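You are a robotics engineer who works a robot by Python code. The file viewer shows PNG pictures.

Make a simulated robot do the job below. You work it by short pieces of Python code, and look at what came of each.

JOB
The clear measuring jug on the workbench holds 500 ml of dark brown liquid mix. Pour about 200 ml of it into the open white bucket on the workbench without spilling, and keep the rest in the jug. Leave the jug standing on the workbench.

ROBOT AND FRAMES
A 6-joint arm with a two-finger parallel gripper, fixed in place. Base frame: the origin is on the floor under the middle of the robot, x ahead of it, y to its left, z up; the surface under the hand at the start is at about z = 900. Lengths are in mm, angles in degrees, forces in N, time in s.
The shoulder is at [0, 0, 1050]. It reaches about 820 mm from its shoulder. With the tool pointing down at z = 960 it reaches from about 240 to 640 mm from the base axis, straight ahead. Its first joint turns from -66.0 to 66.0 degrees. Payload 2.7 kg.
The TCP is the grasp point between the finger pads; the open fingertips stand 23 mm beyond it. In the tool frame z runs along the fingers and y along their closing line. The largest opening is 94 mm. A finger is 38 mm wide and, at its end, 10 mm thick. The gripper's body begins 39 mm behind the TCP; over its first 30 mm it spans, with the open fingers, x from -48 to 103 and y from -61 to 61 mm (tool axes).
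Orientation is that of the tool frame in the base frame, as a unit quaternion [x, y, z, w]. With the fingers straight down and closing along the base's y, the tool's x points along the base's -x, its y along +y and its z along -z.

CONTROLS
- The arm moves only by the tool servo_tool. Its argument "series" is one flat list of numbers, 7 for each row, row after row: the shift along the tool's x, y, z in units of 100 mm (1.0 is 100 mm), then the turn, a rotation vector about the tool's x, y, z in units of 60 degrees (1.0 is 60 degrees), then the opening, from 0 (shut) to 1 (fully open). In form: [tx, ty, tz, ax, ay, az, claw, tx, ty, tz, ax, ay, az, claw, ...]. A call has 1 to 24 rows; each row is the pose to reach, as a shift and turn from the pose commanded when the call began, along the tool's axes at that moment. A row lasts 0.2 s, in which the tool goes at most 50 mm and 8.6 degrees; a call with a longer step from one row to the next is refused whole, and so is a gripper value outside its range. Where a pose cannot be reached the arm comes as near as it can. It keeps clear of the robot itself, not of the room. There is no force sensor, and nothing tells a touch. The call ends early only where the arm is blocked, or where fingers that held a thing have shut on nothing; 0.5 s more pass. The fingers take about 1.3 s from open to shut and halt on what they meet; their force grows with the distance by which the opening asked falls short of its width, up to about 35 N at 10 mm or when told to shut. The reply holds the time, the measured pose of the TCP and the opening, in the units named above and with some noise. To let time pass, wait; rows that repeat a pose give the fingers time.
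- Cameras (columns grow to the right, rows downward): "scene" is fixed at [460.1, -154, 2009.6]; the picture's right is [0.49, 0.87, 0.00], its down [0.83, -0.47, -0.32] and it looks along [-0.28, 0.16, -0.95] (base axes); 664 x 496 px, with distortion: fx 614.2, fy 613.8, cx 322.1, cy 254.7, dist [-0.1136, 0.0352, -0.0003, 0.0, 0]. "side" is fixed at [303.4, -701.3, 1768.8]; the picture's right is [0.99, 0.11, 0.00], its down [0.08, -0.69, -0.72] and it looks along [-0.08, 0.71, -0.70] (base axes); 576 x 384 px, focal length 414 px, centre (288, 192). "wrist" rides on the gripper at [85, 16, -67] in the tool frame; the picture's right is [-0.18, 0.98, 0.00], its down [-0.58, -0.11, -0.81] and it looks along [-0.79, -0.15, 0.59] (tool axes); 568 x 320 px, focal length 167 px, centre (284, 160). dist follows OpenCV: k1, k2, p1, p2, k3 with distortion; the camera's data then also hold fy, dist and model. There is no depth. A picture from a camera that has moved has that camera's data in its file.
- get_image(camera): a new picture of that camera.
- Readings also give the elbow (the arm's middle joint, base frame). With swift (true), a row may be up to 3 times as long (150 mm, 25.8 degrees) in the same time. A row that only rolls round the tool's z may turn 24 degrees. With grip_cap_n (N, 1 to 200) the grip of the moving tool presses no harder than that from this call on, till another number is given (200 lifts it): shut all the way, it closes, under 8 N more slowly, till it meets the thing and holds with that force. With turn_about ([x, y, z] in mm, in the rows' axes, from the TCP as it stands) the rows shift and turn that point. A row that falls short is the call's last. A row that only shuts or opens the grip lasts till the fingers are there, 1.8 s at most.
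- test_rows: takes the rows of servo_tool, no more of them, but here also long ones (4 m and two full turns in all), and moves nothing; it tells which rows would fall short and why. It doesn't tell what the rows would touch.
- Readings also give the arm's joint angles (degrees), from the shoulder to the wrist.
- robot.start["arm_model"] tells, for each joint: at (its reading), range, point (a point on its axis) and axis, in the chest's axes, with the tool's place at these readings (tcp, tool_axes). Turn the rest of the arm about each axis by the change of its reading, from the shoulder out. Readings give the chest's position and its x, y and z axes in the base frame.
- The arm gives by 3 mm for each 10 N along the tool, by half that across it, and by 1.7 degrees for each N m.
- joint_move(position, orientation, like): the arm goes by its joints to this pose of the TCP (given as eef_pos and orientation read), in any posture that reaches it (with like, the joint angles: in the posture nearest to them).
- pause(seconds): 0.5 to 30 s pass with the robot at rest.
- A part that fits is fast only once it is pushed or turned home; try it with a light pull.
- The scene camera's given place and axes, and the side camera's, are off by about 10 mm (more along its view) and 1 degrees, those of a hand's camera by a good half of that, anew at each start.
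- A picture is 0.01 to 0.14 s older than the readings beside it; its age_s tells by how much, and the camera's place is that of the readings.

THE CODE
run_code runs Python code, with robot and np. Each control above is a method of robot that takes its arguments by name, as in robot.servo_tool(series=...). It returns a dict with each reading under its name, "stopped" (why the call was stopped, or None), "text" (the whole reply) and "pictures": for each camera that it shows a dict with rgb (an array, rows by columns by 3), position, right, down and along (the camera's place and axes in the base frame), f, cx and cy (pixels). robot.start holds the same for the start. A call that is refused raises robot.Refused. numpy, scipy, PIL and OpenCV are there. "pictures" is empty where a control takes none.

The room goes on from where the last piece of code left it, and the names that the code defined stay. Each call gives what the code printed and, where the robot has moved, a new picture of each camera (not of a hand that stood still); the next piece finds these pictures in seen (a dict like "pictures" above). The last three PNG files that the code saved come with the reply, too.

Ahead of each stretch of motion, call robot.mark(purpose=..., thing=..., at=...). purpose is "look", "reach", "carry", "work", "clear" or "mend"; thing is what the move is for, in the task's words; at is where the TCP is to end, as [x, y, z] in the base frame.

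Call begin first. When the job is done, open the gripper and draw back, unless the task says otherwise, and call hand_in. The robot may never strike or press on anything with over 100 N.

Request:
begin()

```text
The code runs in /workdir/runs/start0.
t: 0.0
eef_pos: [366.4, 84.3, 1295.2]
orientation: [0.001, 1.0, 0.0, 0.001]
opening: 94.2
joint angles: [-20.3, 7.2, 0.0, 69.1, 0.1, 103.5, 20.4]
elbow: [64.8, 22.4, 1364.0]
chest position: [-0.4, -0.5, 1050.0]
chest axes: [[1.0, 0.0, 0.0], [0.0, 1.0, 0.0], [0.0, 0.0, 1.0]]
at 0 s; pictures: scene, wrist, side
```

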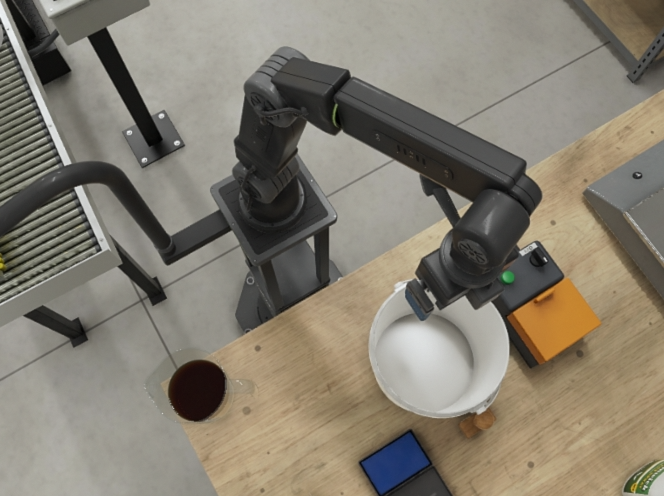

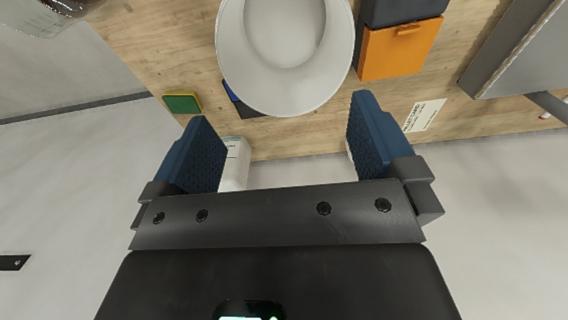

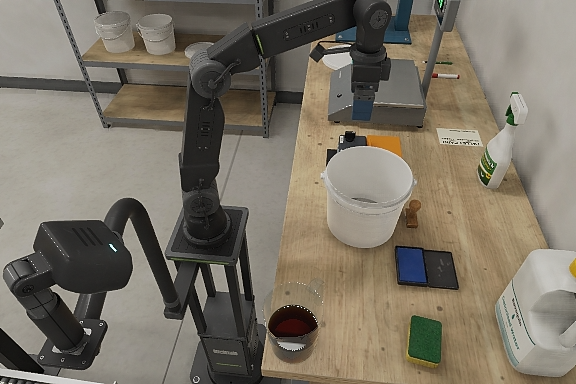

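```python
import numpy as np, cv2
from PIL import Image
s=robot.start
print({k:v for k,v in s.items() if k not in('pictures',)})
P=s['pictures']
for k,p in P.items():
    print(k,{a:b for a,b in p.items() if a!='rgb'})
def crop(p,box,sc,name):
    im=Image.fromarray(p['rgb']).crop(box)
    im=im.resize((int(im.width*sc),int(im.height*sc)),Image.BICUBIC); im.save(name)
crop(P['scene'],(130,325,280,445),7,'a.png')
crop(P['side'],(245,265,355,375),8,'b.png')
crop(P['wrist'],(0,0,160,90),6,'c.png')
```

```text
{'stopped': None, 'text': 't: 0.0\neef_pos: [366.4, 84.3, 1295.2]\norientation: [0.001, 1.0, 0.0, 0.001]\nopening: 94.2\njoint angles: [-20.3, 7.2, 0.0, 69.1, 0.1, 103.5, 20.4]\nelbow: [64.8, 22.4, 1364.0]\nchest position: [-0.4, -0.5, 1050.0]\nchest axes: [[1.0, 0.0, 0.0], [0.0, 1.0, 0.0], [0.0, 0.0, 1.0]]', 't': 0.0, 'eef_pos': [366.4, 84.3, 1295.2], 'orientation': [0.001, 1.0, 0.0, 0.001], 'opening': 94.2, 'joint angles': [-20.3, 7.2, 0.0, 69.1, 0.1, 103.5, 20.4], 'elbow': [64.8, 22.4, 1364.0], 'chest position': [-0.4, -0.5, 1050.0], 'chest axes': [[1.0, 0.0, 0.0], [0.0, 1.0, 0.0], [0.0, 0.0, 1.0]], 'arm_model': {'at': [-20.29, 7.22, 0.0, 69.13, 0.09, 103.52, 20.35], 'range': [[-64.0, 64.0], [-84.0, 118.0], [0.0, 0.0], [2.0, 147.0], [-164.0, 164.0], [-115.0, 115.0], [-172.0, 172.0]], 'point': [[0.0, 0.0, -117.0], [0.0, 0.0, 0.0], [11.3, 4.2, 95.2], [64.0, 23.7, 313.9], [151.1, 55.9, 365.5], [366.3, 83.6, 416.8], [366.4, 83.7, 351.8]], 'axis': [[0.0, 0.0, -1.0], [-0.3468, 0.9379, 0.0], [0.0, 0.0, 0.0], [-0.3468, 0.9379, 0.0], [0.9114, 0.337, 0.2361], [-0.3472, 0.9378, 0.0016], [0.0017, 0.0023, -1.0]], 'slides': [False, False, False, False, False, False, False], 'tcp': [366.6, 84.0, 244.8], 'tool_axes': [[-1.0, 0.0007, -0.0017], [0.0007, 1.0, 0.0023], [0.0017, 0.0023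, -1.0]]}}
scene {'position': array([ 460.1, -154. , 2009.6]), 'right': array([0.491 , 0.8712, 0.    ]), 'down': array([ 0.8256, -0.4653, -0.3192]), 'along': array([-0.2781,  0.1567, -0.9477]), 'f': 614.2, 'cx': 322.1, 'cy': 254.7, 'fy': 613.8, 'dist': array([-0.1136,  0.0352, -0.0003,  0.    ,  0.    ]), 'model': 'radial', 'age_s': 0.037}
wrist {'position': array([ 282.6,  100.9, 1362. ]), 'right': array([0.1842, 0.9829, 0.0031]), 'down': array([ 0.5795, -0.1112,  0.8074]), 'along': array([ 0.7939, -0.147 , -0.59  ]), 'f': 167.2, 'cx': 284.0, 'cy': 160.0, 'age_s': 0.035}
side {'position': array([ 303.4, -701.3, 1768.8]), 'right': array([0.9937, 0.1123, 0.    ]), 'down': array([ 0.0785, -0.6945, -0.7152]), 'along': array([-0.0803,  0.7107, -0.6989]), 'f': 414.1, 'cx': 288.0, 'cy': 192.0, 'age_s': 0.03}
at 0 s; pictures: a.png, b.png, c.png
```

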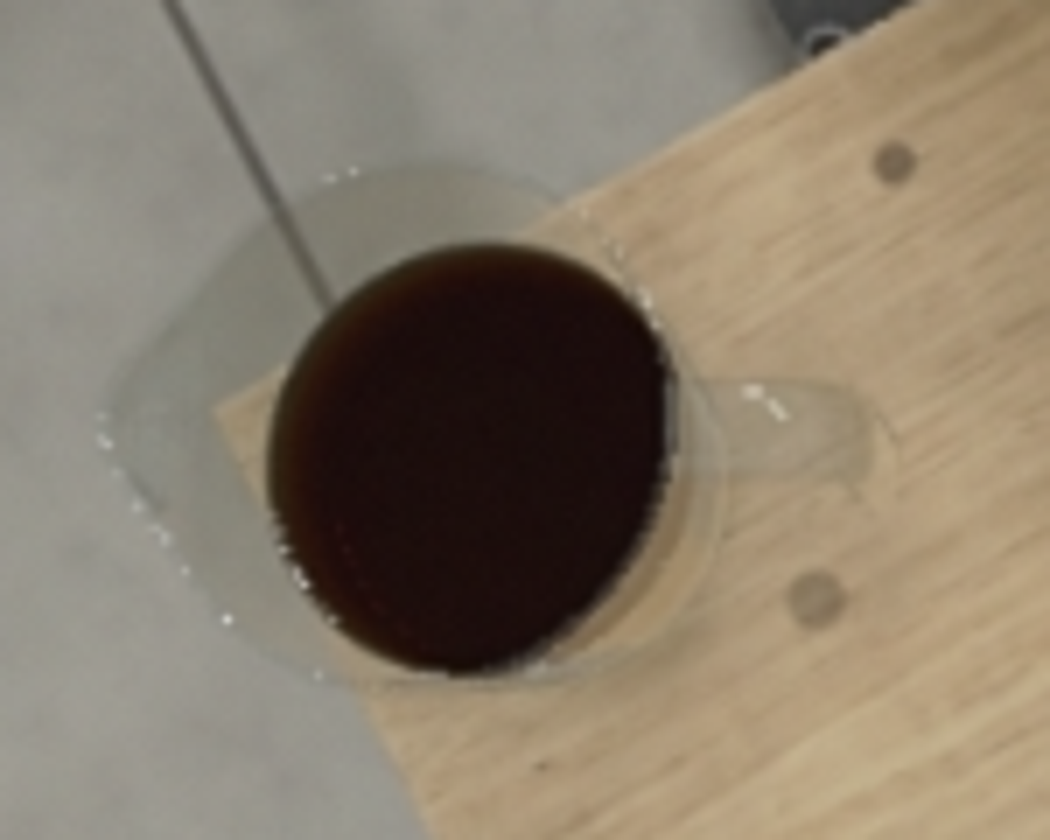

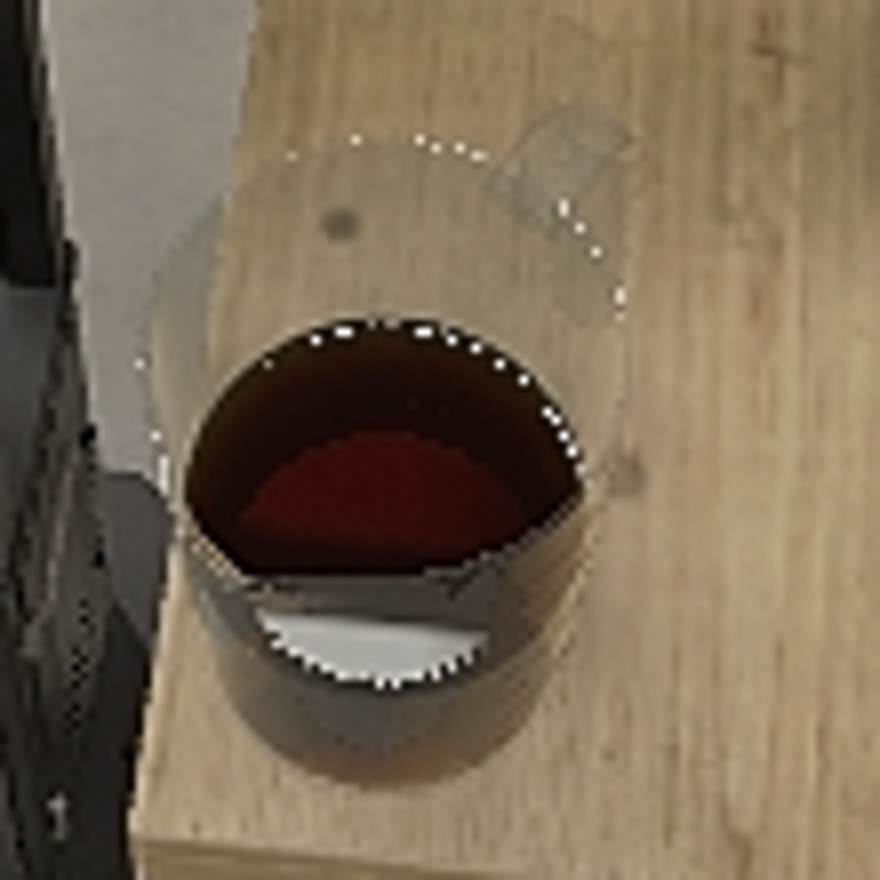

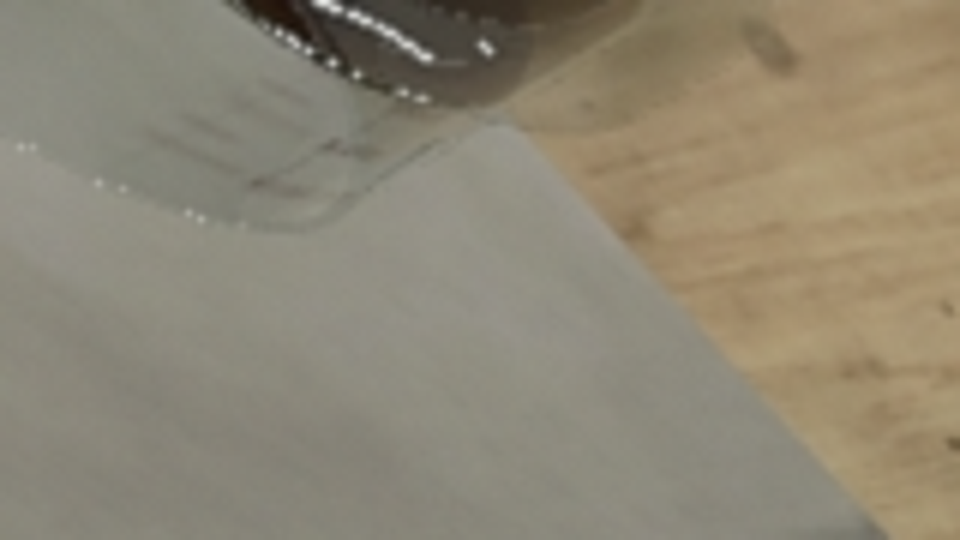

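```python
def avg(cam,n=8):
    ims=[]
    for i in range(n):
        r=robot.get_image(camera=cam); p=r['pictures'][cam]; ims.append(p['rgb'].astype(float))
    q=dict(p); q['rgbf']=np.mean(ims,0); q['rgb']=np.clip(q['rgbf']+.5,0,255).astype(np.uint8); q['t']=r.get('t')
    return q
A={c:avg(c,6) for c in('scene','side','wrist')}
print(A['wrist']['t'])
def proj(p,X):
    X=np.atleast_2d(X)-p['position']
    z=X@p['along']; x=X@p['right']/z; y=X@p['down']/z
    if 'dist' in p:
        k1,k2,p1,p2,k3=p['dist']; r2=x*x+y*y; k=1+k1*r2+k2*r2**2+k3*r2**3
        x,y=x*k+2*p1*x*y+p2*(r2+2*x*x), y*k+p1*(r2+2*y*y)+2*p2*x*y
    return np.c_[p['cx']+p['f']*x,p['cy']+p.get('fy',p['f'])*y]
def ray(p,uv):
    x=(uv[0]-p['cx'])/p['f']; y=(uv[1]-p['cy'])/p.get('fy',p['f'])
    if 'dist' in p:
        x,y=cv2.undistortPoints(np.array([[[x,y]]],float),np.eye(3),np.array(p['dist']))[0,0]
    d=p['along']+x*p['right']+y*p['down']; return d/np.linalg.norm(d)
def onz(p,uv,z):
    d=ray(p,uv); return p['position']+d*(z-p['position'][2])/d[2]
def tri(obs):
    M=np.zeros((3,3));b=np.zeros(3)
    for p,uv in obs:
        d=ray(p,uv);Q=np.eye(3)-np.outer(d,d);M+=Q;b+=Q@p['position']
    X=np.linalg.solve(M,b)
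    return X,[np.round(proj(p,X)[0]-uv,1) for p,uv in obs]
def crop(p,box,sc,name,lo=None,hi=None,pts=None):
    a=p.get('rgbf',p['rgb']).astype(np.float32)[box[1]:box[3],box[0]:box[2]]
    if lo is not None: a=(a-lo)/(hi-lo)*255
    a=cv2.resize(a,None,fx=sc,fy=sc,interpolation=cv2.INTER_CUBIC)
    a=np.ascontiguousarray(np.clip(a,0,255).astype(np.uint8))
    if pts is not None:
        for X,col in pts:
            for u in proj(p,X):
                if np.all(np.abs(u)<5000):
                    cv2.circle(a,(int((u[0]-box[0]+.5)*sc),int((u[1]-box[1]+.5)*sc)),1,col,-1)
    Image.fromarray(a).save(name)
crop(A['scene'],(130,325,280,445),7,'a.png',90,200)
crop(A['side'],(245,265,355,384),8,'b.png',70,180)
crop(A['scene'],(340,220,620,496),4,'c.png')
```

```text
None
at 0 s; pictures: a.png, b.png, c.png
```

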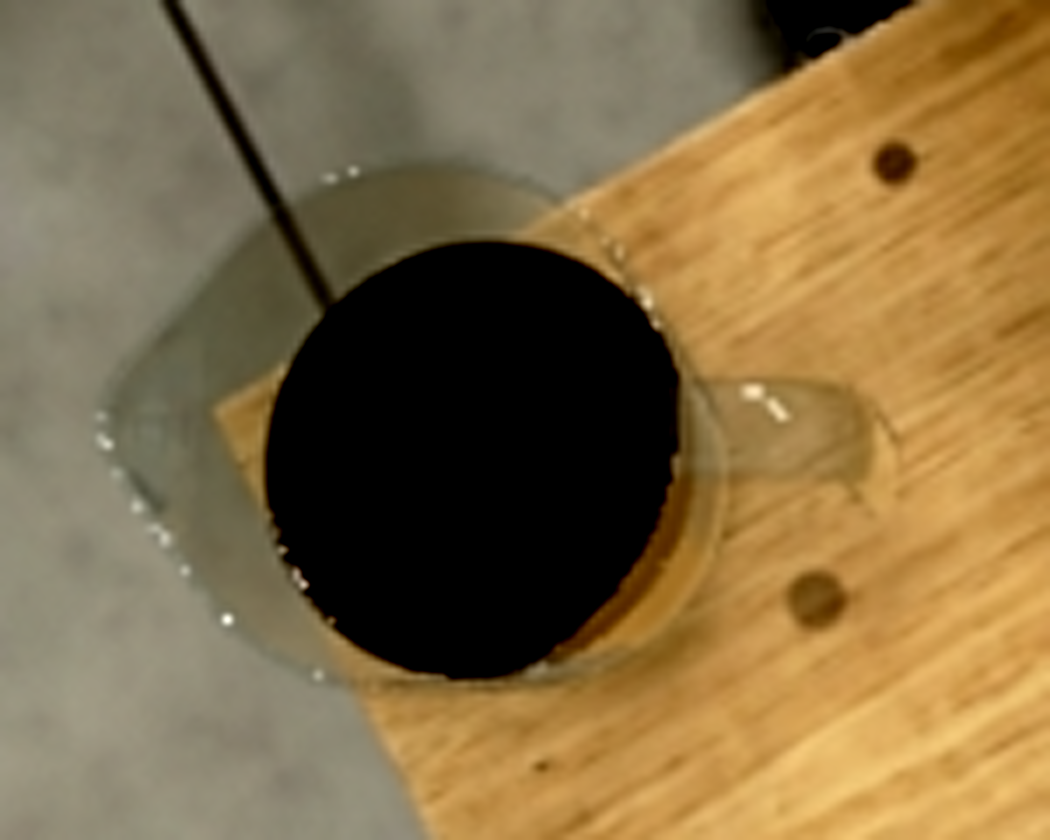

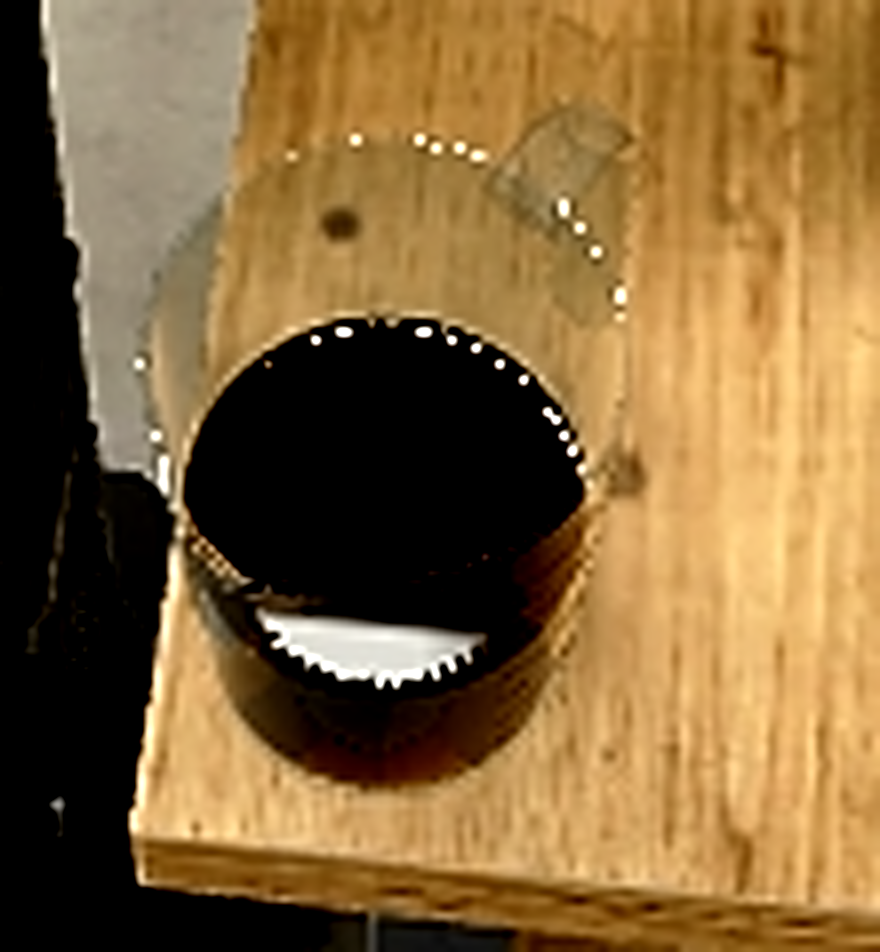

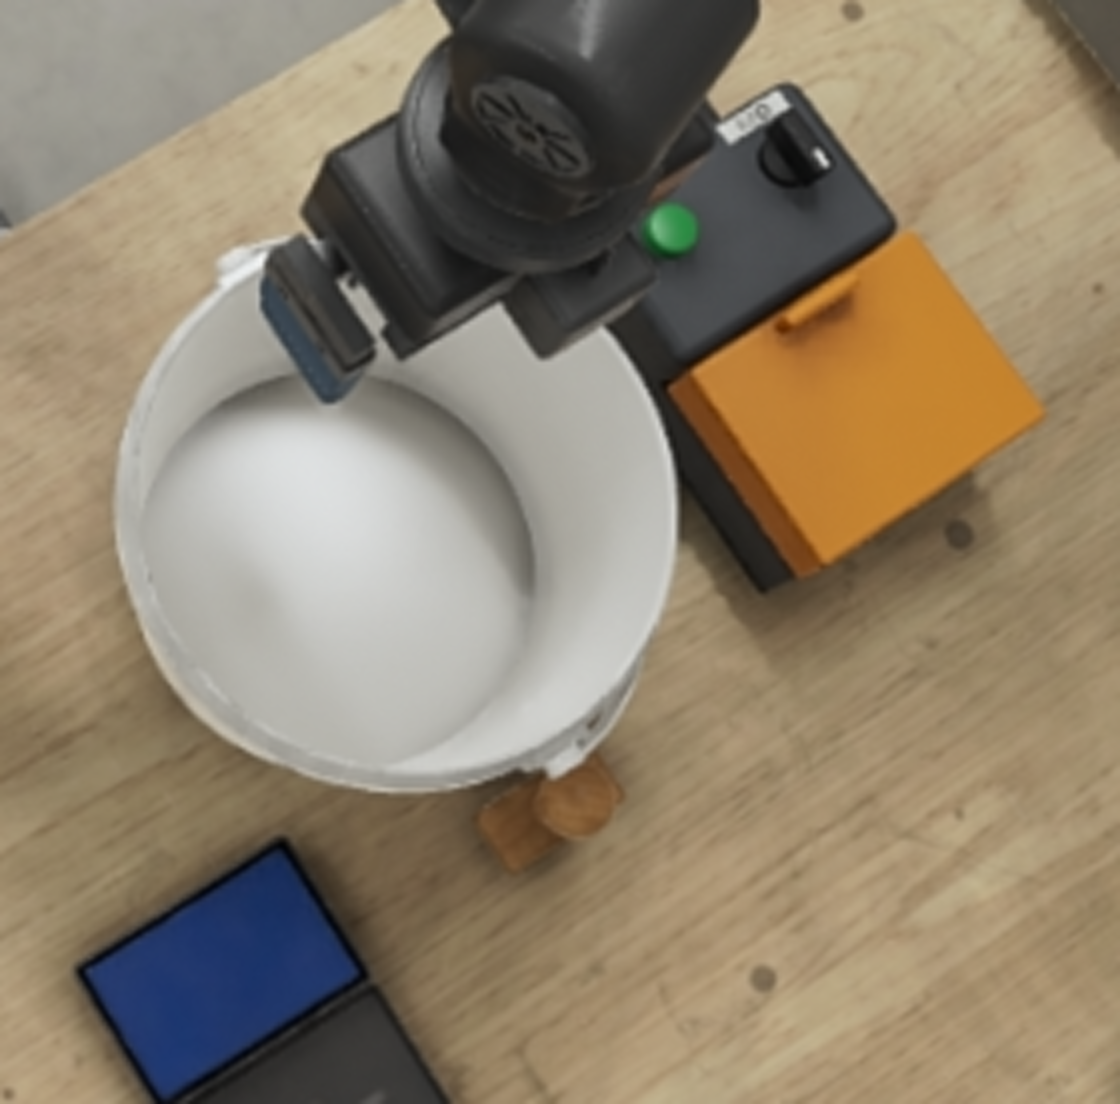

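```python
crop(A['side'],(260,100,500,384),4,'a.png')
crop(A['wrist'],(0,0,568,200),3,'b.png')
crop(A['side'],(290,0,430,140),7,'c.png')
sc_,sd_,wr_=A['scene'],A['side'],A['wrist']
def px(box,sc,u,v): return np.array([box[0]+u/sc-.5,box[1]+v/sc-.5])
for n,a,b in [('knot1',(894,162),(340,224)),('knot2',(817,600),(622,474)),('corner',(213,408),(131,832))]:
    ua=px((130,325),7,*a); ub=px((245,265),8,*b)
    print(n,tri([(sc_,ua),(sd_,ub)]),onz(sc_,ua,900),onz(sd_,ub,900))
```

```text
knot1 (array([ 236.46439468, -161.93076936,  902.36060481]), [array([0.6, 2. ]), array([-1.5, -0.6])]) [ 232.15230686 -161.17544317  900.        ] [ 240.02002513 -161.70562688  900.        ]
knot2 (array([ 325.19945744, -231.40108046,  898.41540512]), [array([0.5, 2. ]), array([-1.5, -0.6])]) [ 321.90121114 -230.4455518   900.        ] [ 328.59236786 -233.32550383  900.        ]
corner (array([ 204.0967947 , -346.14174878,  894.90473099]), [array([0.3, 1. ]), array([-0.8, -0.4])]) [ 203.38278585 -344.95034928  900.        ] [ 206.5153814  -348.72881111  900.        ]
at 0 s; pictures: a.png, b.png, c.png
```

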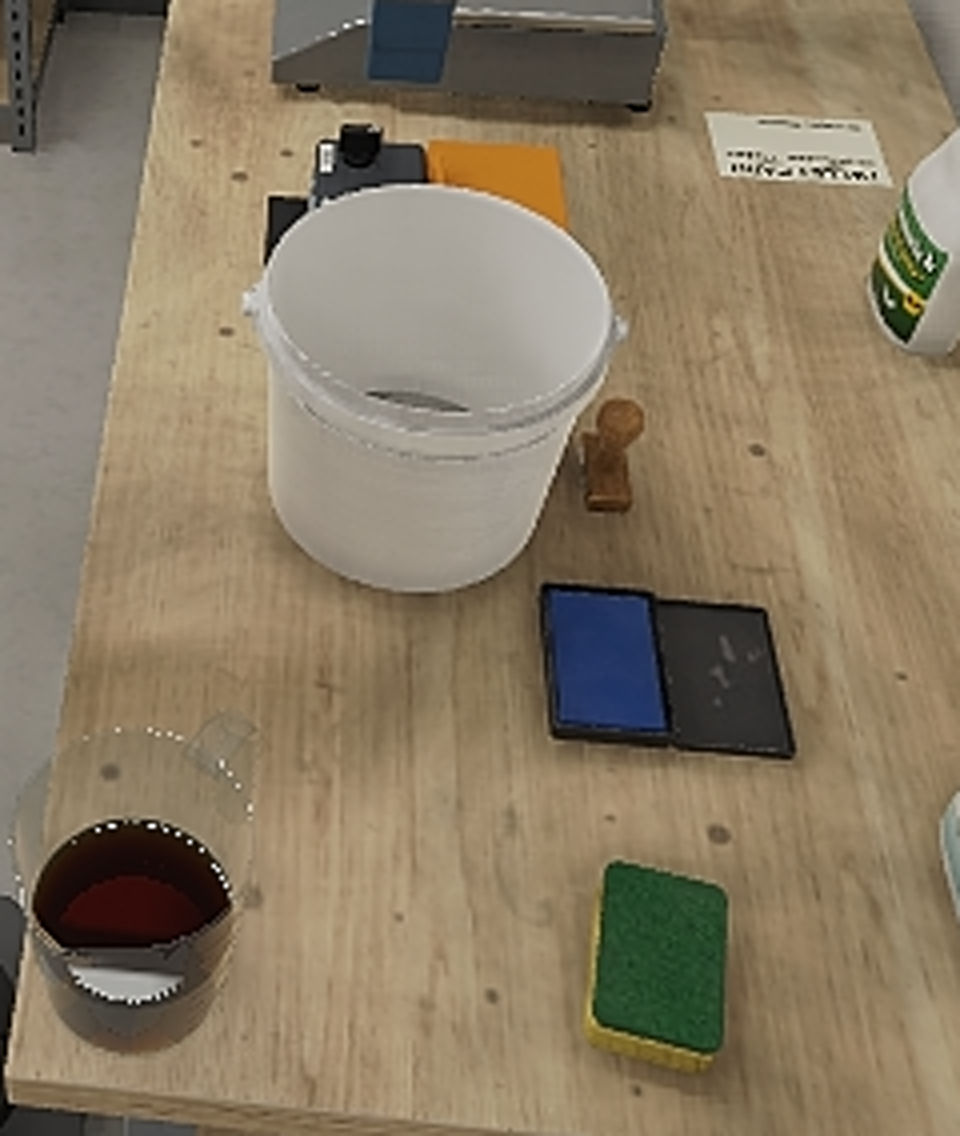

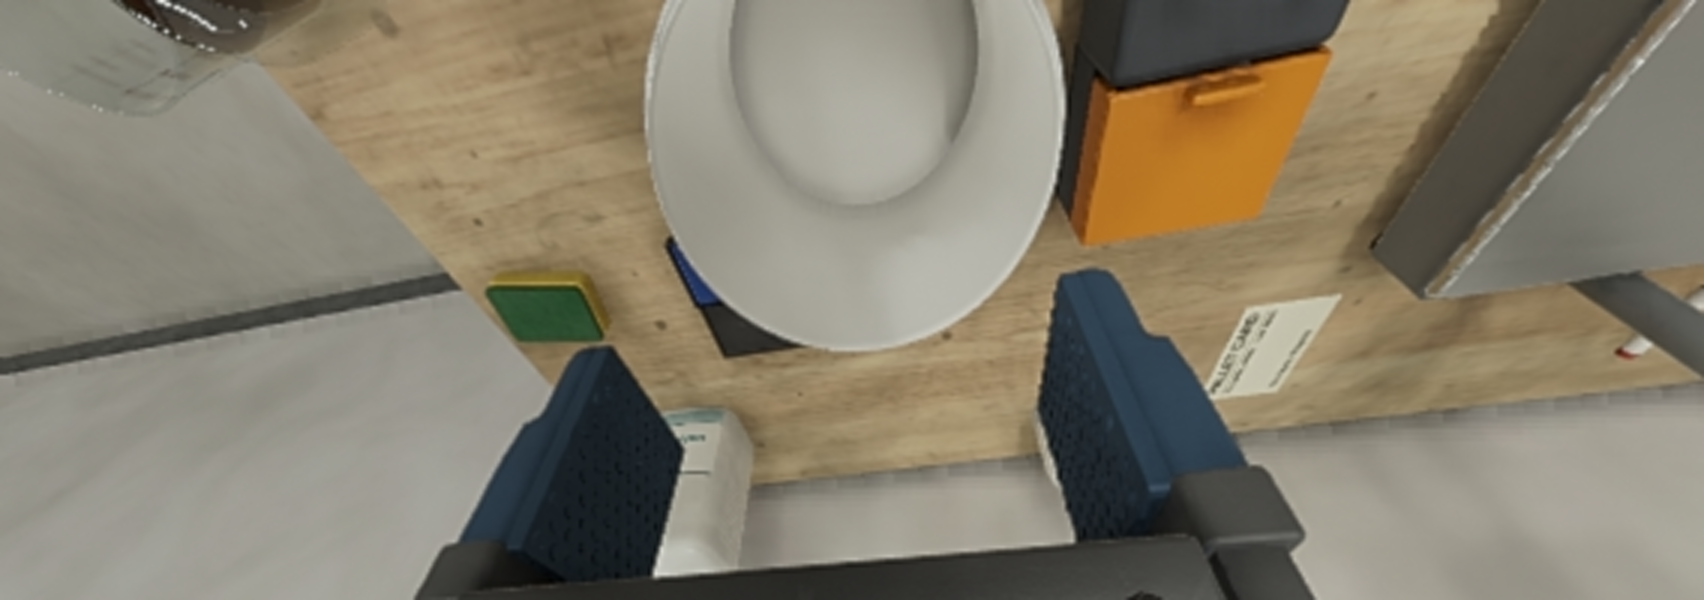

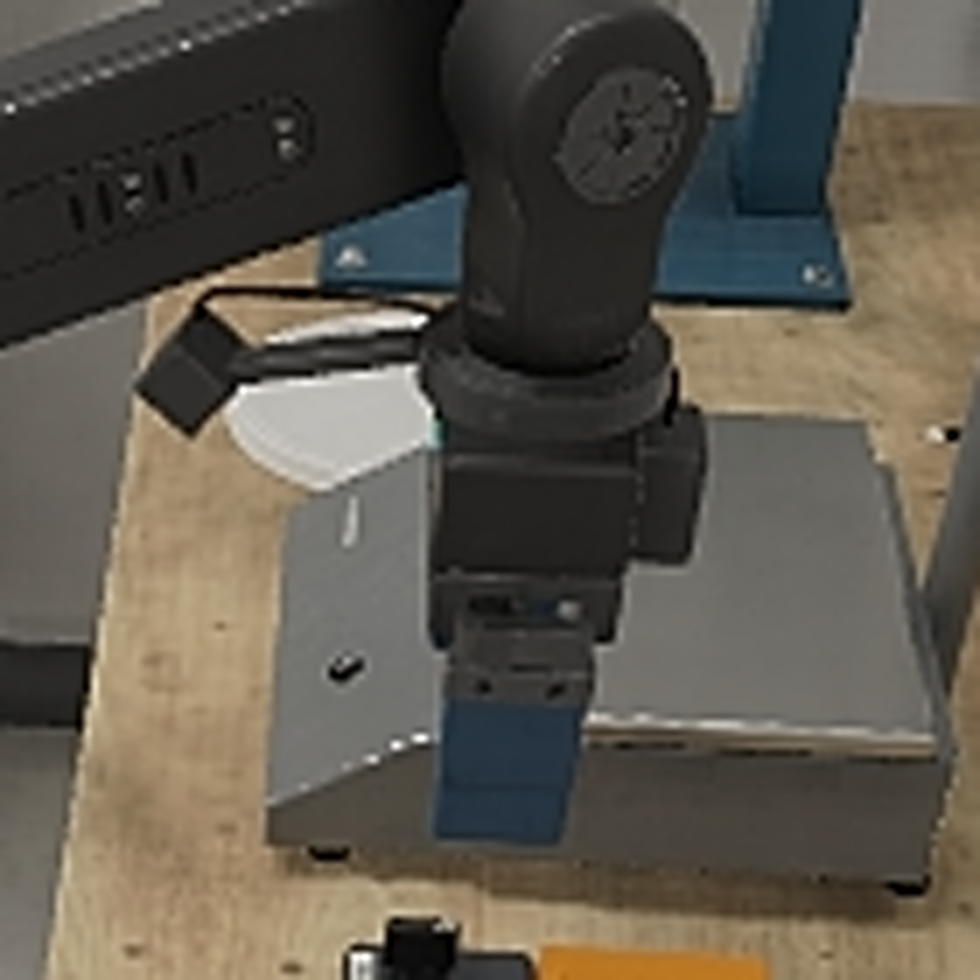

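```python
from scipy.optimize import least_squares
from scipy.spatial.transform import Rotation as Rot
np.set_printoptions(precision=2,suppress=True,linewidth=150)
S1=lambda u,v:px((130,325),7,u,v); S2=lambda u,v:px((340,220),4,u,v)
D1=lambda u,v:px((245,265),8,u,v); D2=lambda u,v:px((260,100),4,u,v); D3=lambda u,v:px((290,0),7,u,v)
W1=lambda u,v:px((0,0),3,u,v)
F={'k1':(1,dict(scene=S1(894,162),side=D1(340,224))),
'k2':(1,dict(scene=S1(817,600),side=D1(622,474),wrist=W1(383,23))),
'cor':(1,dict(scene=S1(213,408),side=D1(131,832))),
'k3':(1,dict(scene=S2(763,978),side=D2(757,450),wrist=W1(945,335))),
'k4':(1,dict(scene=S2(852,10),side=D2(239,176))),
'k5':(1,dict(side=D2(718,833),wrist=W1(660,325))),
'k6':(1,dict(side=D2(492,997),wrist=W1(477,222))),
'k7':(1,dict(side=D2(398,917),wrist=W1(473,154))),
'k8':(1,dict(side=D2(610,819),wrist=W1(641,263),scene=S2(8,1093))),
'k9':(1,dict(side=D2(594,145),wrist=W1(1372,95),scene=S2(1098,288))),
'o1':(0,dict(scene=S2(1046,411),side=D2(560,146),wrist=W1(1258,215))),
'o2':(0,dict(scene=S2(912,232),side=D2(430,142),wrist=W1(1331,52))),
'o3':(0,dict(scene=S2(828,563),wrist=W1(1089,243))),
'b1':(0,dict(scene=S2(284,838),side=D2(541,584))),
'b2':(0,dict(scene=S2(77,970),side=D2(552,733),wrist=W1(666,245))),
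}
for k,(t,o) in F.items(): print(k,tri([(A[c],u) for c,u in o.items()]))
def adj(p,d):
    q=dict(p);R=Rot.from_rotvec(np.radians(d[3:6])).as_matrix()
    q['position']=p['position']+d[:3]
    for a in('right','down','along'): q[a]=R@p[a]
    return q
print(proj(sd_,[[366.4-17,27,1272],[366.4+17,27,1272]]),D3(435,838),D3(562,843))
print(proj(sc_,[[366.4-17,27,1272],[366.4+17,27,1272]]),S2(262,305),S2(328,403))
```

```text
k1 (array([ 236.46, -161.93,  902.36]), [array([0.6, 2. ]), array([-1.5, -0.6])])
k2 (array([ 321.6 , -232.66,  900.71]), [array([-1.3,  0.4]), array([-3. , -0.8]), array([3.9, 4.3])])
cor (array([ 204.1 , -346.14,  894.9 ]), [array([0.3, 1. ]), array([-0.8, -0.4])])
k3 (array([654.9 , 145.03, 906.28]), [array([-3. ,  5.9]), array([-4.3, -0. ]), array([2.6, 1.8])])
k4 (array([286.82, 485.08, 855.38]), [array([-0.9, -2.3]), array([1.4, 0.5])])
k5 (array([ 588.09, -167.62,  901.81]), [array([-3.5,  1.2]), array([1.3, 2.4])])
k6 (array([ 453.66, -278.6 ,  899.28]), [array([-3.6,  0.4]), array([2.1, 2.9])])
k7 (array([ 403.85, -237.62,  900.15]), [array([-3.3,  0.2]), array([2.3, 3.3])])
k8 (array([ 526.9 , -155.77,  888.91]), [array([-4.8,  0.4]), array([2.5, 3.5]), array([-1.3,  1.1])])
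k9 (array([506.83, 444.86, 941.61]), [array([-20.5,  -0.4]), array([-4.5, 18.5]), array([ 5.9, 18.3])])
o1 (array([ 514.95,  361.29, 1000.04]), [array([-0. ,  7.2]), array([-4.5,  0.3]), array([3.5, 2.1])])
o2 (array([ 419.29,  357.99, 1000.41]), [array([-0.2,  6. ]), array([-3.3, -0.2]), array([3.7, 1.1])])
o3 (array([509.49, 243.  , 999.22]), [array([-2.5,  1.4]), array([2.3, 0.1])])
b1 (array([498.26,   2.05, 914.72]), [array([0.9, 3.5]), array([-2.3, -0.8])])
b2 (array([ 497.22, -108.98,  910.94]), [array([-3.1,  2.9]), array([-2.7, -1.2]), array([2.3, 1.4])])
[[349.31 121.37]
 [365.81 122.43]] [351.64 119.21] [369.79 119.93]
[[405.57 302.99]
 [420.12 326.43]] [405.   295.75] [421.5  320.25]
at 0 s; pictures: none, as the robot has not moved
```

```python
F2={k:v for k,v in F.items() if k not in('k4','k9','k8')}
keys=list(F2)
X0=np.array([tri([(A[c],u) for c,u in F2[k][1].items()])[0] for k in keys])
def res(x):
    cams={c:adj(A[c],x[6*i:6*i+6]) for i,c in enumerate(('scene','side','wrist'))}
    zt=x[18];X=x[19:].reshape(-1,3);r=[]
    for i,w in enumerate((1,1,.55)):
        r+=list(x[6*i:6*i+3]/(7*w))+list(x[6*i+3:6*i+6]/(.6*w))
    r.append((zt-900)/3)
    for k,Xi in zip(keys,X):
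        t,o=F2[k]
        for c,u in o.items(): r+=list((proj(cams[c],Xi)[0]-u)/(.4 if k[0]=='k' else 1))
        if t: r.append((Xi[2]-zt)/.3)
    r+=list((proj(cams['side'],[366.4,27.5,1273])[0]-(D3(435,838)+D3(562,843))/2)/1)
    r+=list((proj(cams['scene'],[366.4,27.5,1273])[0]-(S2(262,305)+S2(328,403))/2)/1.5)
    return np.array(r)
o=least_squares(res,np.r_[np.zeros(18),900,X0.ravel()],loss='soft_l1')
print(o.x[:18].reshape(3,6),o.x[18],o.cost);print(dict(zip(keys,o.x[19:].reshape(-1,3))))
C={c:adj(A[c],o.x[6*i:6*i+6]) for i,c in enumerate(('scene','side','wrist'))}
def fitcirc(obs,x0):
    def r(x): return [np.linalg.norm(onz(p,u,x[2])[:2]-x[:2])-x[3] for p,u in obs]
    q=least_squares(r,x0);return q.x,np.round(q.fun,1)
rimS=[S1(*a) for a in[(420,160),(330,178),(270,222),(500,172),(570,210),(620,258),(660,330),(678,420),(660,520),(600,610),(540,660),(430,688),(320,675),(228,620)]]
rimD=[D1(*a) for a in[(292,155),(356,138),(420,138),(480,155),(563,206),(596,250),(622,296),(630,360),(610,450),(215,205),(160,285),(142,364),(520,545),(440,572)]]
print('rim',fitcirc([(C['scene'],u) for u in rimS]+[(C['side'],u) for u in rimD],[255,-290,1050,57]))
liqS=[S1(*a) for a in[(480,241),(400,260),(330,310),(285,380),(266,470),(285,560),(340,635),(450,676),(560,256),(620,295)]]
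liqD=[D1(*a) for a in[(385,318),(300,337),(230,392),(185,490),(470,338),(540,395),(584,490),(390,688),(300,660),(470,660)]]
print('liq',fitcirc([(C['scene'],u) for u in liqS]+[(C['side'],u) for u in liqD],[255,-290,970,50]))
for u in [D1(*a) for a in[(385,788),(300,766),(245,715),(470,765),(530,705)]]: print(onz(C['side'],u,o.x[18]))
for u in [S1(*a) for a in[(728,500),(700,600),(640,655),(715,420)]]: print(onz(C['scene'],u,o.x[18]))
bS=[S2(*a) for a in[(678,520),(660,420),(620,345),(650,630),(590,705),(500,758),(400,772),(160,360),(128,470)]]
bD=[D2(*a) for a in[(420,184),(330,202),(275,250),(520,200),(590,255),(612,310),(440,415)]]
bW=[W1(*a) for a in[(645,120),(670,235),(740,315),(860,350),(980,305),(1045,210),(1064,110),(1040,10),(665,10)]]
print('bucket',fitcirc([(C['scene'],u) for u in bS]+[(C['side'],u) for u in bD]+[(C['wrist'],u) for u in bW],[400,90,1080,105]))
```

```text
[[ 3.8  -1.19  0.8  -0.43  0.18 -1.39]
 [-1.78  5.15 -0.3  -0.43  0.44 -0.02]
 [ 2.07  0.85  2.15 -0.05 -0.14  0.34]] 899.1687309070333 7.896639974642881
{'k1': array([ 231.79, -165.08,  899.18]), 'k2': array([ 319.89, -236.67,  899.19]), 'cor': array([ 198.11, -349.56,  899.16]), 'k3': array([657.79, 142.11, 899.18]), 'k5': array([ 586.86, -167.76,  899.2 ]), 'k6': array([ 452.34, -279.96,  899.12]), 'k7': array([ 402.54, -239.31,  899.14]), 'o1': array([518.57, 362.68, 989.91]), 'o2': array([423.2 , 362.22, 987.84]), 'o3': array([520.69, 244.12, 983.91]), 'b1': array([495.88,  -6.08, 913.37]), 'b2': array([ 497.08, -112.91,  907.35])}
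rim (array([ 258.88, -285.41, 1043.24,   59.01]), array([ 0.8,  1.1, -1. ,  0.2, -0.7, -0.9, -0.8,  0.1,  0.8,  0.6,  1.1, -0.6, -0.6,  0.1,  0.1,  0.5,  0.6, -0.1, -0.1, -0.8,  0.1, -0.4,  0.1,
       -0.5, -0.5,  0.6,  0.3, -0.3]))
liq (array([ 257.73, -286.44,  971.17,   50.85]), array([ 1.2,  0.9,  0.4, -0.2, -0.2,  0.2,  1.3,  1.1,  1. ,  0.6, -0.4, -0.9, -1.4,  0.2, -0.6, -0.9,  1. ,  0.6, -2. , -1.7]))
[ 262.98 -331.95  899.17]
[ 240.02 -328.58  899.17]
[ 223.71 -316.53  899.17]
[ 284.69 -323.44  899.17]
[ 299.27 -305.56  899.17]
[ 286.28 -244.3   899.17]
[ 304.79 -262.53  899.17]
[ 309.15 -282.3   899.17]
[ 266.7  -237.46  899.17]
bucket (array([ 407.82,   79.82, 1084.54,  105.29]), array([ 0. , -0.5, -0.2, -0.5, -1.5, -1.2, -0.8,  0.7,  0.6, -0.8, -1.8, -1.5,  4.4,  0.7,  0.5,  1.9, -1. ,  0.5, -0.2, -1.4,  0.6, -0.4,  0.7,
        0.4,  0.5]))
at 0 s; pictures: none, as the robot has not moved
```

```python
for z in(1043,1035,1025):
    print(z,[onz(C['scene'],S1(*a),z)[:2] for a in[(700,381),(700,475),(800,380),(800,480),(872,440),(103,425)]])
    print(z,[onz(C['side'],D1(*a),z)[:2] for a in[(487,183),(552,232),(545,110),(625,165),(575,100),(632,137)]])
for z in(930,945,960,975): print(z,onz(C['side'],D1(585,322),z),onz(C['scene'],S1(895,480),z))
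print([onz(C['wrist'],px((0,0),6,*a),z) for a,z in[((600,133),1020),((750,65),950)]])
crop(A['scene'],(215,365,275,415),16,'a.png',120,200)
crop(A['side'],(295,270,340,315),20,'b.png',90,170)
crop(A['wrist'],(40,0,150,50),10,'c.png',80,170)
```

```text
1043 [array([ 282.86, -225.58]), array([ 301.24, -235.54]), array([ 294.09, -206.07]), array([ 313.55, -216.77]), array([ 313.98, -198.62]), array([ 223.22, -347.31])]
1043 [array([ 279.02, -237.07]), array([ 296.29, -249.39]), array([ 292.06, -213.91]), array([ 313.36, -228.1 ]), array([ 299.53, -210.07]), array([ 314.69, -219.63])]
1035 [array([ 281.36, -226.16]), array([ 299.9, -236.2]), array([ 292.68, -206.49]), array([ 312.31, -217.28]), array([ 312.74, -198.98]), array([ 221.23, -348.9 ])]
1035 [array([ 278.77, -232.01]), array([ 296.24, -244.46]), array([ 291.95, -208.59]), array([ 313.48, -222.93]), array([ 299.51, -204.71]), array([ 314.84, -214.37])]
1025 [array([ 279.49, -226.89]), array([ 298.22, -237.03]), array([ 290.93, -207.01]), array([ 310.75, -217.92]), array([ 311.19, -199.43]), array([ 218.74, -350.89])]
1025 [array([ 278.46, -225.68]), array([ 296.16, -238.3 ]), array([ 291.82, -201.95]), array([ 313.65, -216.48]), array([ 299.48, -198.01]), array([ 315.02, -207.8 ])]
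930 [ 306.69 -207.67  930.  ] [ 308.01 -203.56  930.  ]
945 [ 306.6  -216.41  945.  ] [ 310.18 -202.89  945.  ]
960 [ 306.51 -225.15  960.  ] [ 312.34 -202.22  960.  ]
975 [ 306.42 -233.89  975.  ] [ 314.51 -201.54  975.  ]
[array([ 317.75, -209.64, 1020.  ]), array([ 318.88, -208.82,  950.  ])]
at 0 s; pictures: a.png, b.png, c.png
```

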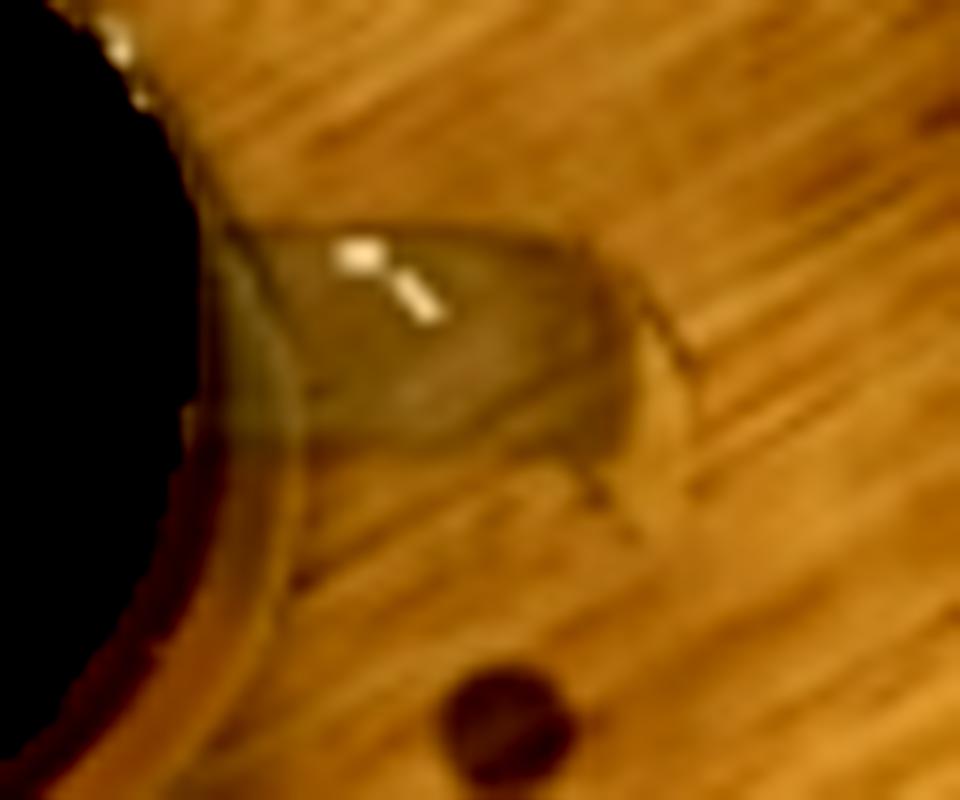

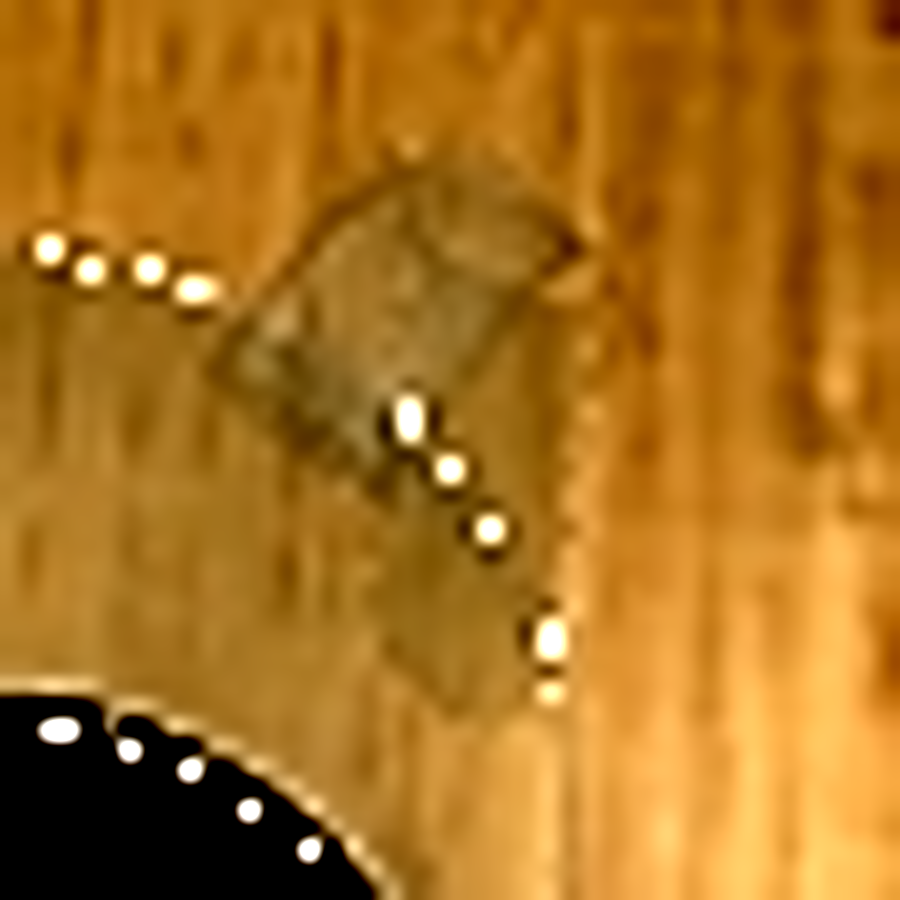

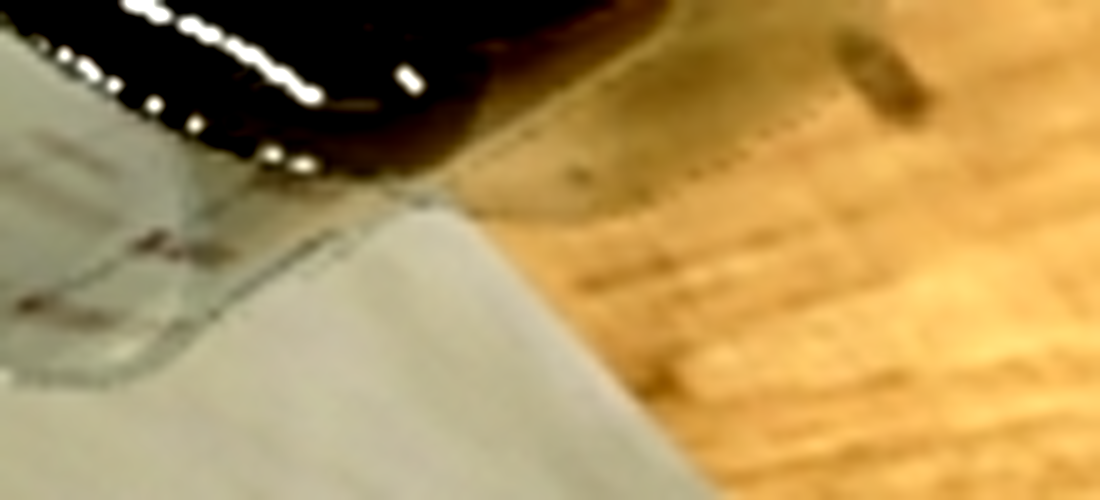

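```python
from scipy.spatial.transform import Slerp
am=s['arm_model'];CH=np.array([0,0,1050.])
def fk(q):
    R=np.eye(3);t=np.zeros(3)
    for i in range(7):
        ax=np.array(am['axis'][i],float)
        if not ax.any(): continue
        Ri=Rot.from_rotvec(ax/np.linalg.norm(ax)*np.radians(q[i]-am['at'][i])).as_matrix();p=np.array(am['point'][i])
        t=t+R@(p-Ri@p);R=R@Ri
    return R@np.array(am['tcp'])+t+CH,R@np.array(am['tool_axes']).T
def ik(p,R,q0):
    def r(q):
        a,B=fk(q);return np.r_[a-p,200*Rot.from_matrix(B@R.T).as_rotvec(),q[2]]
    o=least_squares(r,q0);return o.x,np.linalg.norm(o.fun)
def toolR(psi,pit):
    d=np.array([np.cos(np.radians(psi)),np.sin(np.radians(psi)),0]);c,s_=np.cos(np.radians(pit)),np.sin(np.radians(pit))
    z=c*d-[0,0,s_];x=-s_*d-[0,0,c];return np.c_[x,np.cross(z,x),z]
cmd=[np.array([366.4,84.1,1295.0]),Rot.from_quat(s['orientation']).as_matrix()]
def rows(poses):
    out=[]
    for p,R,g in poses:
        out+=list(cmd[1].T@(p-cmd[0])/100)+list(np.degrees(Rot.from_matrix(cmd[1].T@R).as_rotvec())/60)+[g]
    return [float(v) for v in out]
LOG=[]
def go(poses,**kw):
    r=robot.servo_tool(series=rows(poses),**kw)
    cmd[0],cmd[1]=np.array(poses[-1][0],float),poses[-1][1]
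    Rm=Rot.from_quat(r['orientation']).as_matrix()
    print('t',r['t'],'stopped',r['stopped'],'pos',r['eef_pos'],'err',np.array(r['eef_pos'])-cmd[0],'rot err(tool)',np.degrees(Rot.from_matrix(cmd[1].T@Rm).as_rotvec()),'open',r['opening'],r['joint angles'])
    LOG.append(r);return r
JC=np.array([258.5,-285.5,899.5]);hd=np.array([.5,np.sin(np.radians(60)),0]);BC=np.array([407.8,79.8,1084.5])
G=JC+hd*92+[0,0,101.5];PRE=G+hd*6+[0,0,68]
import itertools
hand=np.array([c for b in[((-19,19),(-61,61),(-39,23)),((-48,35),(-61,61),(-110,-39)),((75,125),(-8,40),(-112,-55)),((-45,45),(-55,55),(-215,-110))] for c in itertools.product(*[np.linspace(a,b_,4) for a,b_ in b])])
def dbucket(X):
    r=np.linalg.norm(X[:,:2]-BC[:2],axis=1)-118;h=X[:,2]-BC[2]
    return np.min(np.where((r>0)&(h>0),np.hypot(r,h),np.maximum(r,h)))
ss=lambda u:u*u*(3-2*u)
def bez(Ps,u):
    Ps=[np.array(p,float) for p in Ps]
    while len(Ps)>1: Ps=[a*(1-u)+b*u for a,b in zip(Ps,Ps[1:])]
    return Ps[0]
reach=[];q=np.array(am['at']);N=23
for i in range(1,N+1):
    u=ss(i/N);p=bez([cmd[0],[350,-90,1290],PRE+hd*8+[0,0,110],PRE],u);R=toolR(-120*u,90-40*u)
    reach.append((p,R,1-.36*u));q,e=ik(p,R,q);print(i,p,q,round(e,2),round(dbucket(hand@R.T+p)))
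print(ik(G,toolR(240,50),q),dbucket(hand@toolR(240,50).T+G))
print(robot.test_rows(series=rows(reach))['text'])
print(robot.test_rows(series=rows(reach+[(G,toolR(240,50),.64)]))['text'])
```

```text
1 [ 366.13   81.23 1294.91] [-19.99   6.96   0.    69.46  -0.08 103.39  20.63] 0.0 187
2 [ 365.32   73.04 1294.54] [-18.95   6.08   0.    70.64  -0.32 102.5   21.44] 0.0 187
3 [ 363.97   60.22 1293.62] [-17.31   4.73   0.    72.49  -0.74 101.07  22.74] 0.0 186
4 [ 362.06   43.58 1291.81] [-15.16   3.05  -0.    74.91  -1.36  99.13  24.54] 0.0 183
5 [ 359.56   23.93 1288.7 ] [-12.62   1.17   0.    77.81  -2.23  96.7   26.82] 0.0 180
6 [ 356.49    2.15 1283.94] [-9.81 -0.78 -0.   81.12 -3.38 93.82 29.65] 0.0 174
7 [ 352.86  -20.94 1277.24] [-6.88 -2.69  0.   84.76 -4.87 90.52 33.1 ] 0.0 167
8 [ 348.76  -44.52 1268.42] [-3.96 -4.43  0.   88.67 -6.76 86.9  37.25] 0.0 158
9 [ 344.27  -67.86 1257.44] [-1.19 -5.91 -0.   92.77 -9.1  83.05 42.24] 0.0 146
10 [ 339.53  -90.27 1244.37] [  1.31  -7.01  -0.    96.97 -11.93  79.15  48.15] 0.0 133
11 [ 334.7  -111.2  1229.44] [  3.47  -7.65   0.   101.15 -15.26  75.41  55.04] 0.0 122
12 [ 329.94 -130.18 1212.97] [  5.27  -7.73   0.   105.17 -19.04  72.06  62.87] 0.0 116
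13 [ 325.42 -146.89 1195.4 ] [  6.71  -7.21  -0.   108.88 -23.09  69.35  71.49] 0.0 111
14 [ 321.29 -161.14 1177.2 ] [  7.84  -6.05  -0.   112.1  -27.18  67.43  80.57] 0.0 86
15 [ 317.66 -172.84 1158.91] [  8.69  -4.31   0.   114.72 -30.99  66.39  89.72] 0.0 63
16 [ 314.62 -182.07 1141.08] [  9.32  -2.08  -0.   116.66 -34.23  66.15  98.49] 0.0 43
17 [ 312.2  -188.99 1124.23] [  9.76   0.47   0.   117.92 -36.7   66.58 106.5 ] 0.0 33
18 [ 310.38 -193.89 1108.86] [ 10.05   3.15  -0.   118.57 -38.37  67.44 113.49] 0.0 30
19 [ 309.1  -197.11 1095.44] [ 10.23   5.73   0.   118.75 -39.32  68.51 119.28] 0.0 23
20 [ 308.28 -199.03 1084.37] [ 10.34   8.01  -0.   118.62 -39.73  69.59 123.83] 0.0 15
21 [ 307.8  -200.05 1076.05] [ 10.4    9.81   0.   118.37 -39.82  70.5  127.11] 0.0 13
22 [ 307.57 -200.51 1070.82] [ 10.43  10.98   0.   118.14 -39.78  71.11 129.11] 0.0 15
23 [ 307.5  -200.63 1069.  ] [ 10.44  11.39   0.   118.05 -39.74  71.33 129.79] 0.0 15
(array([ 11.66,  18.28,  -0.  , 123.32, -43.88,  61.67, 137.93]), np.float64(7.938147301987202e-13)) 20.875386423157266
every row is in reach
every row is in reach
at 0 s; pictures: scene, wrist, side
```

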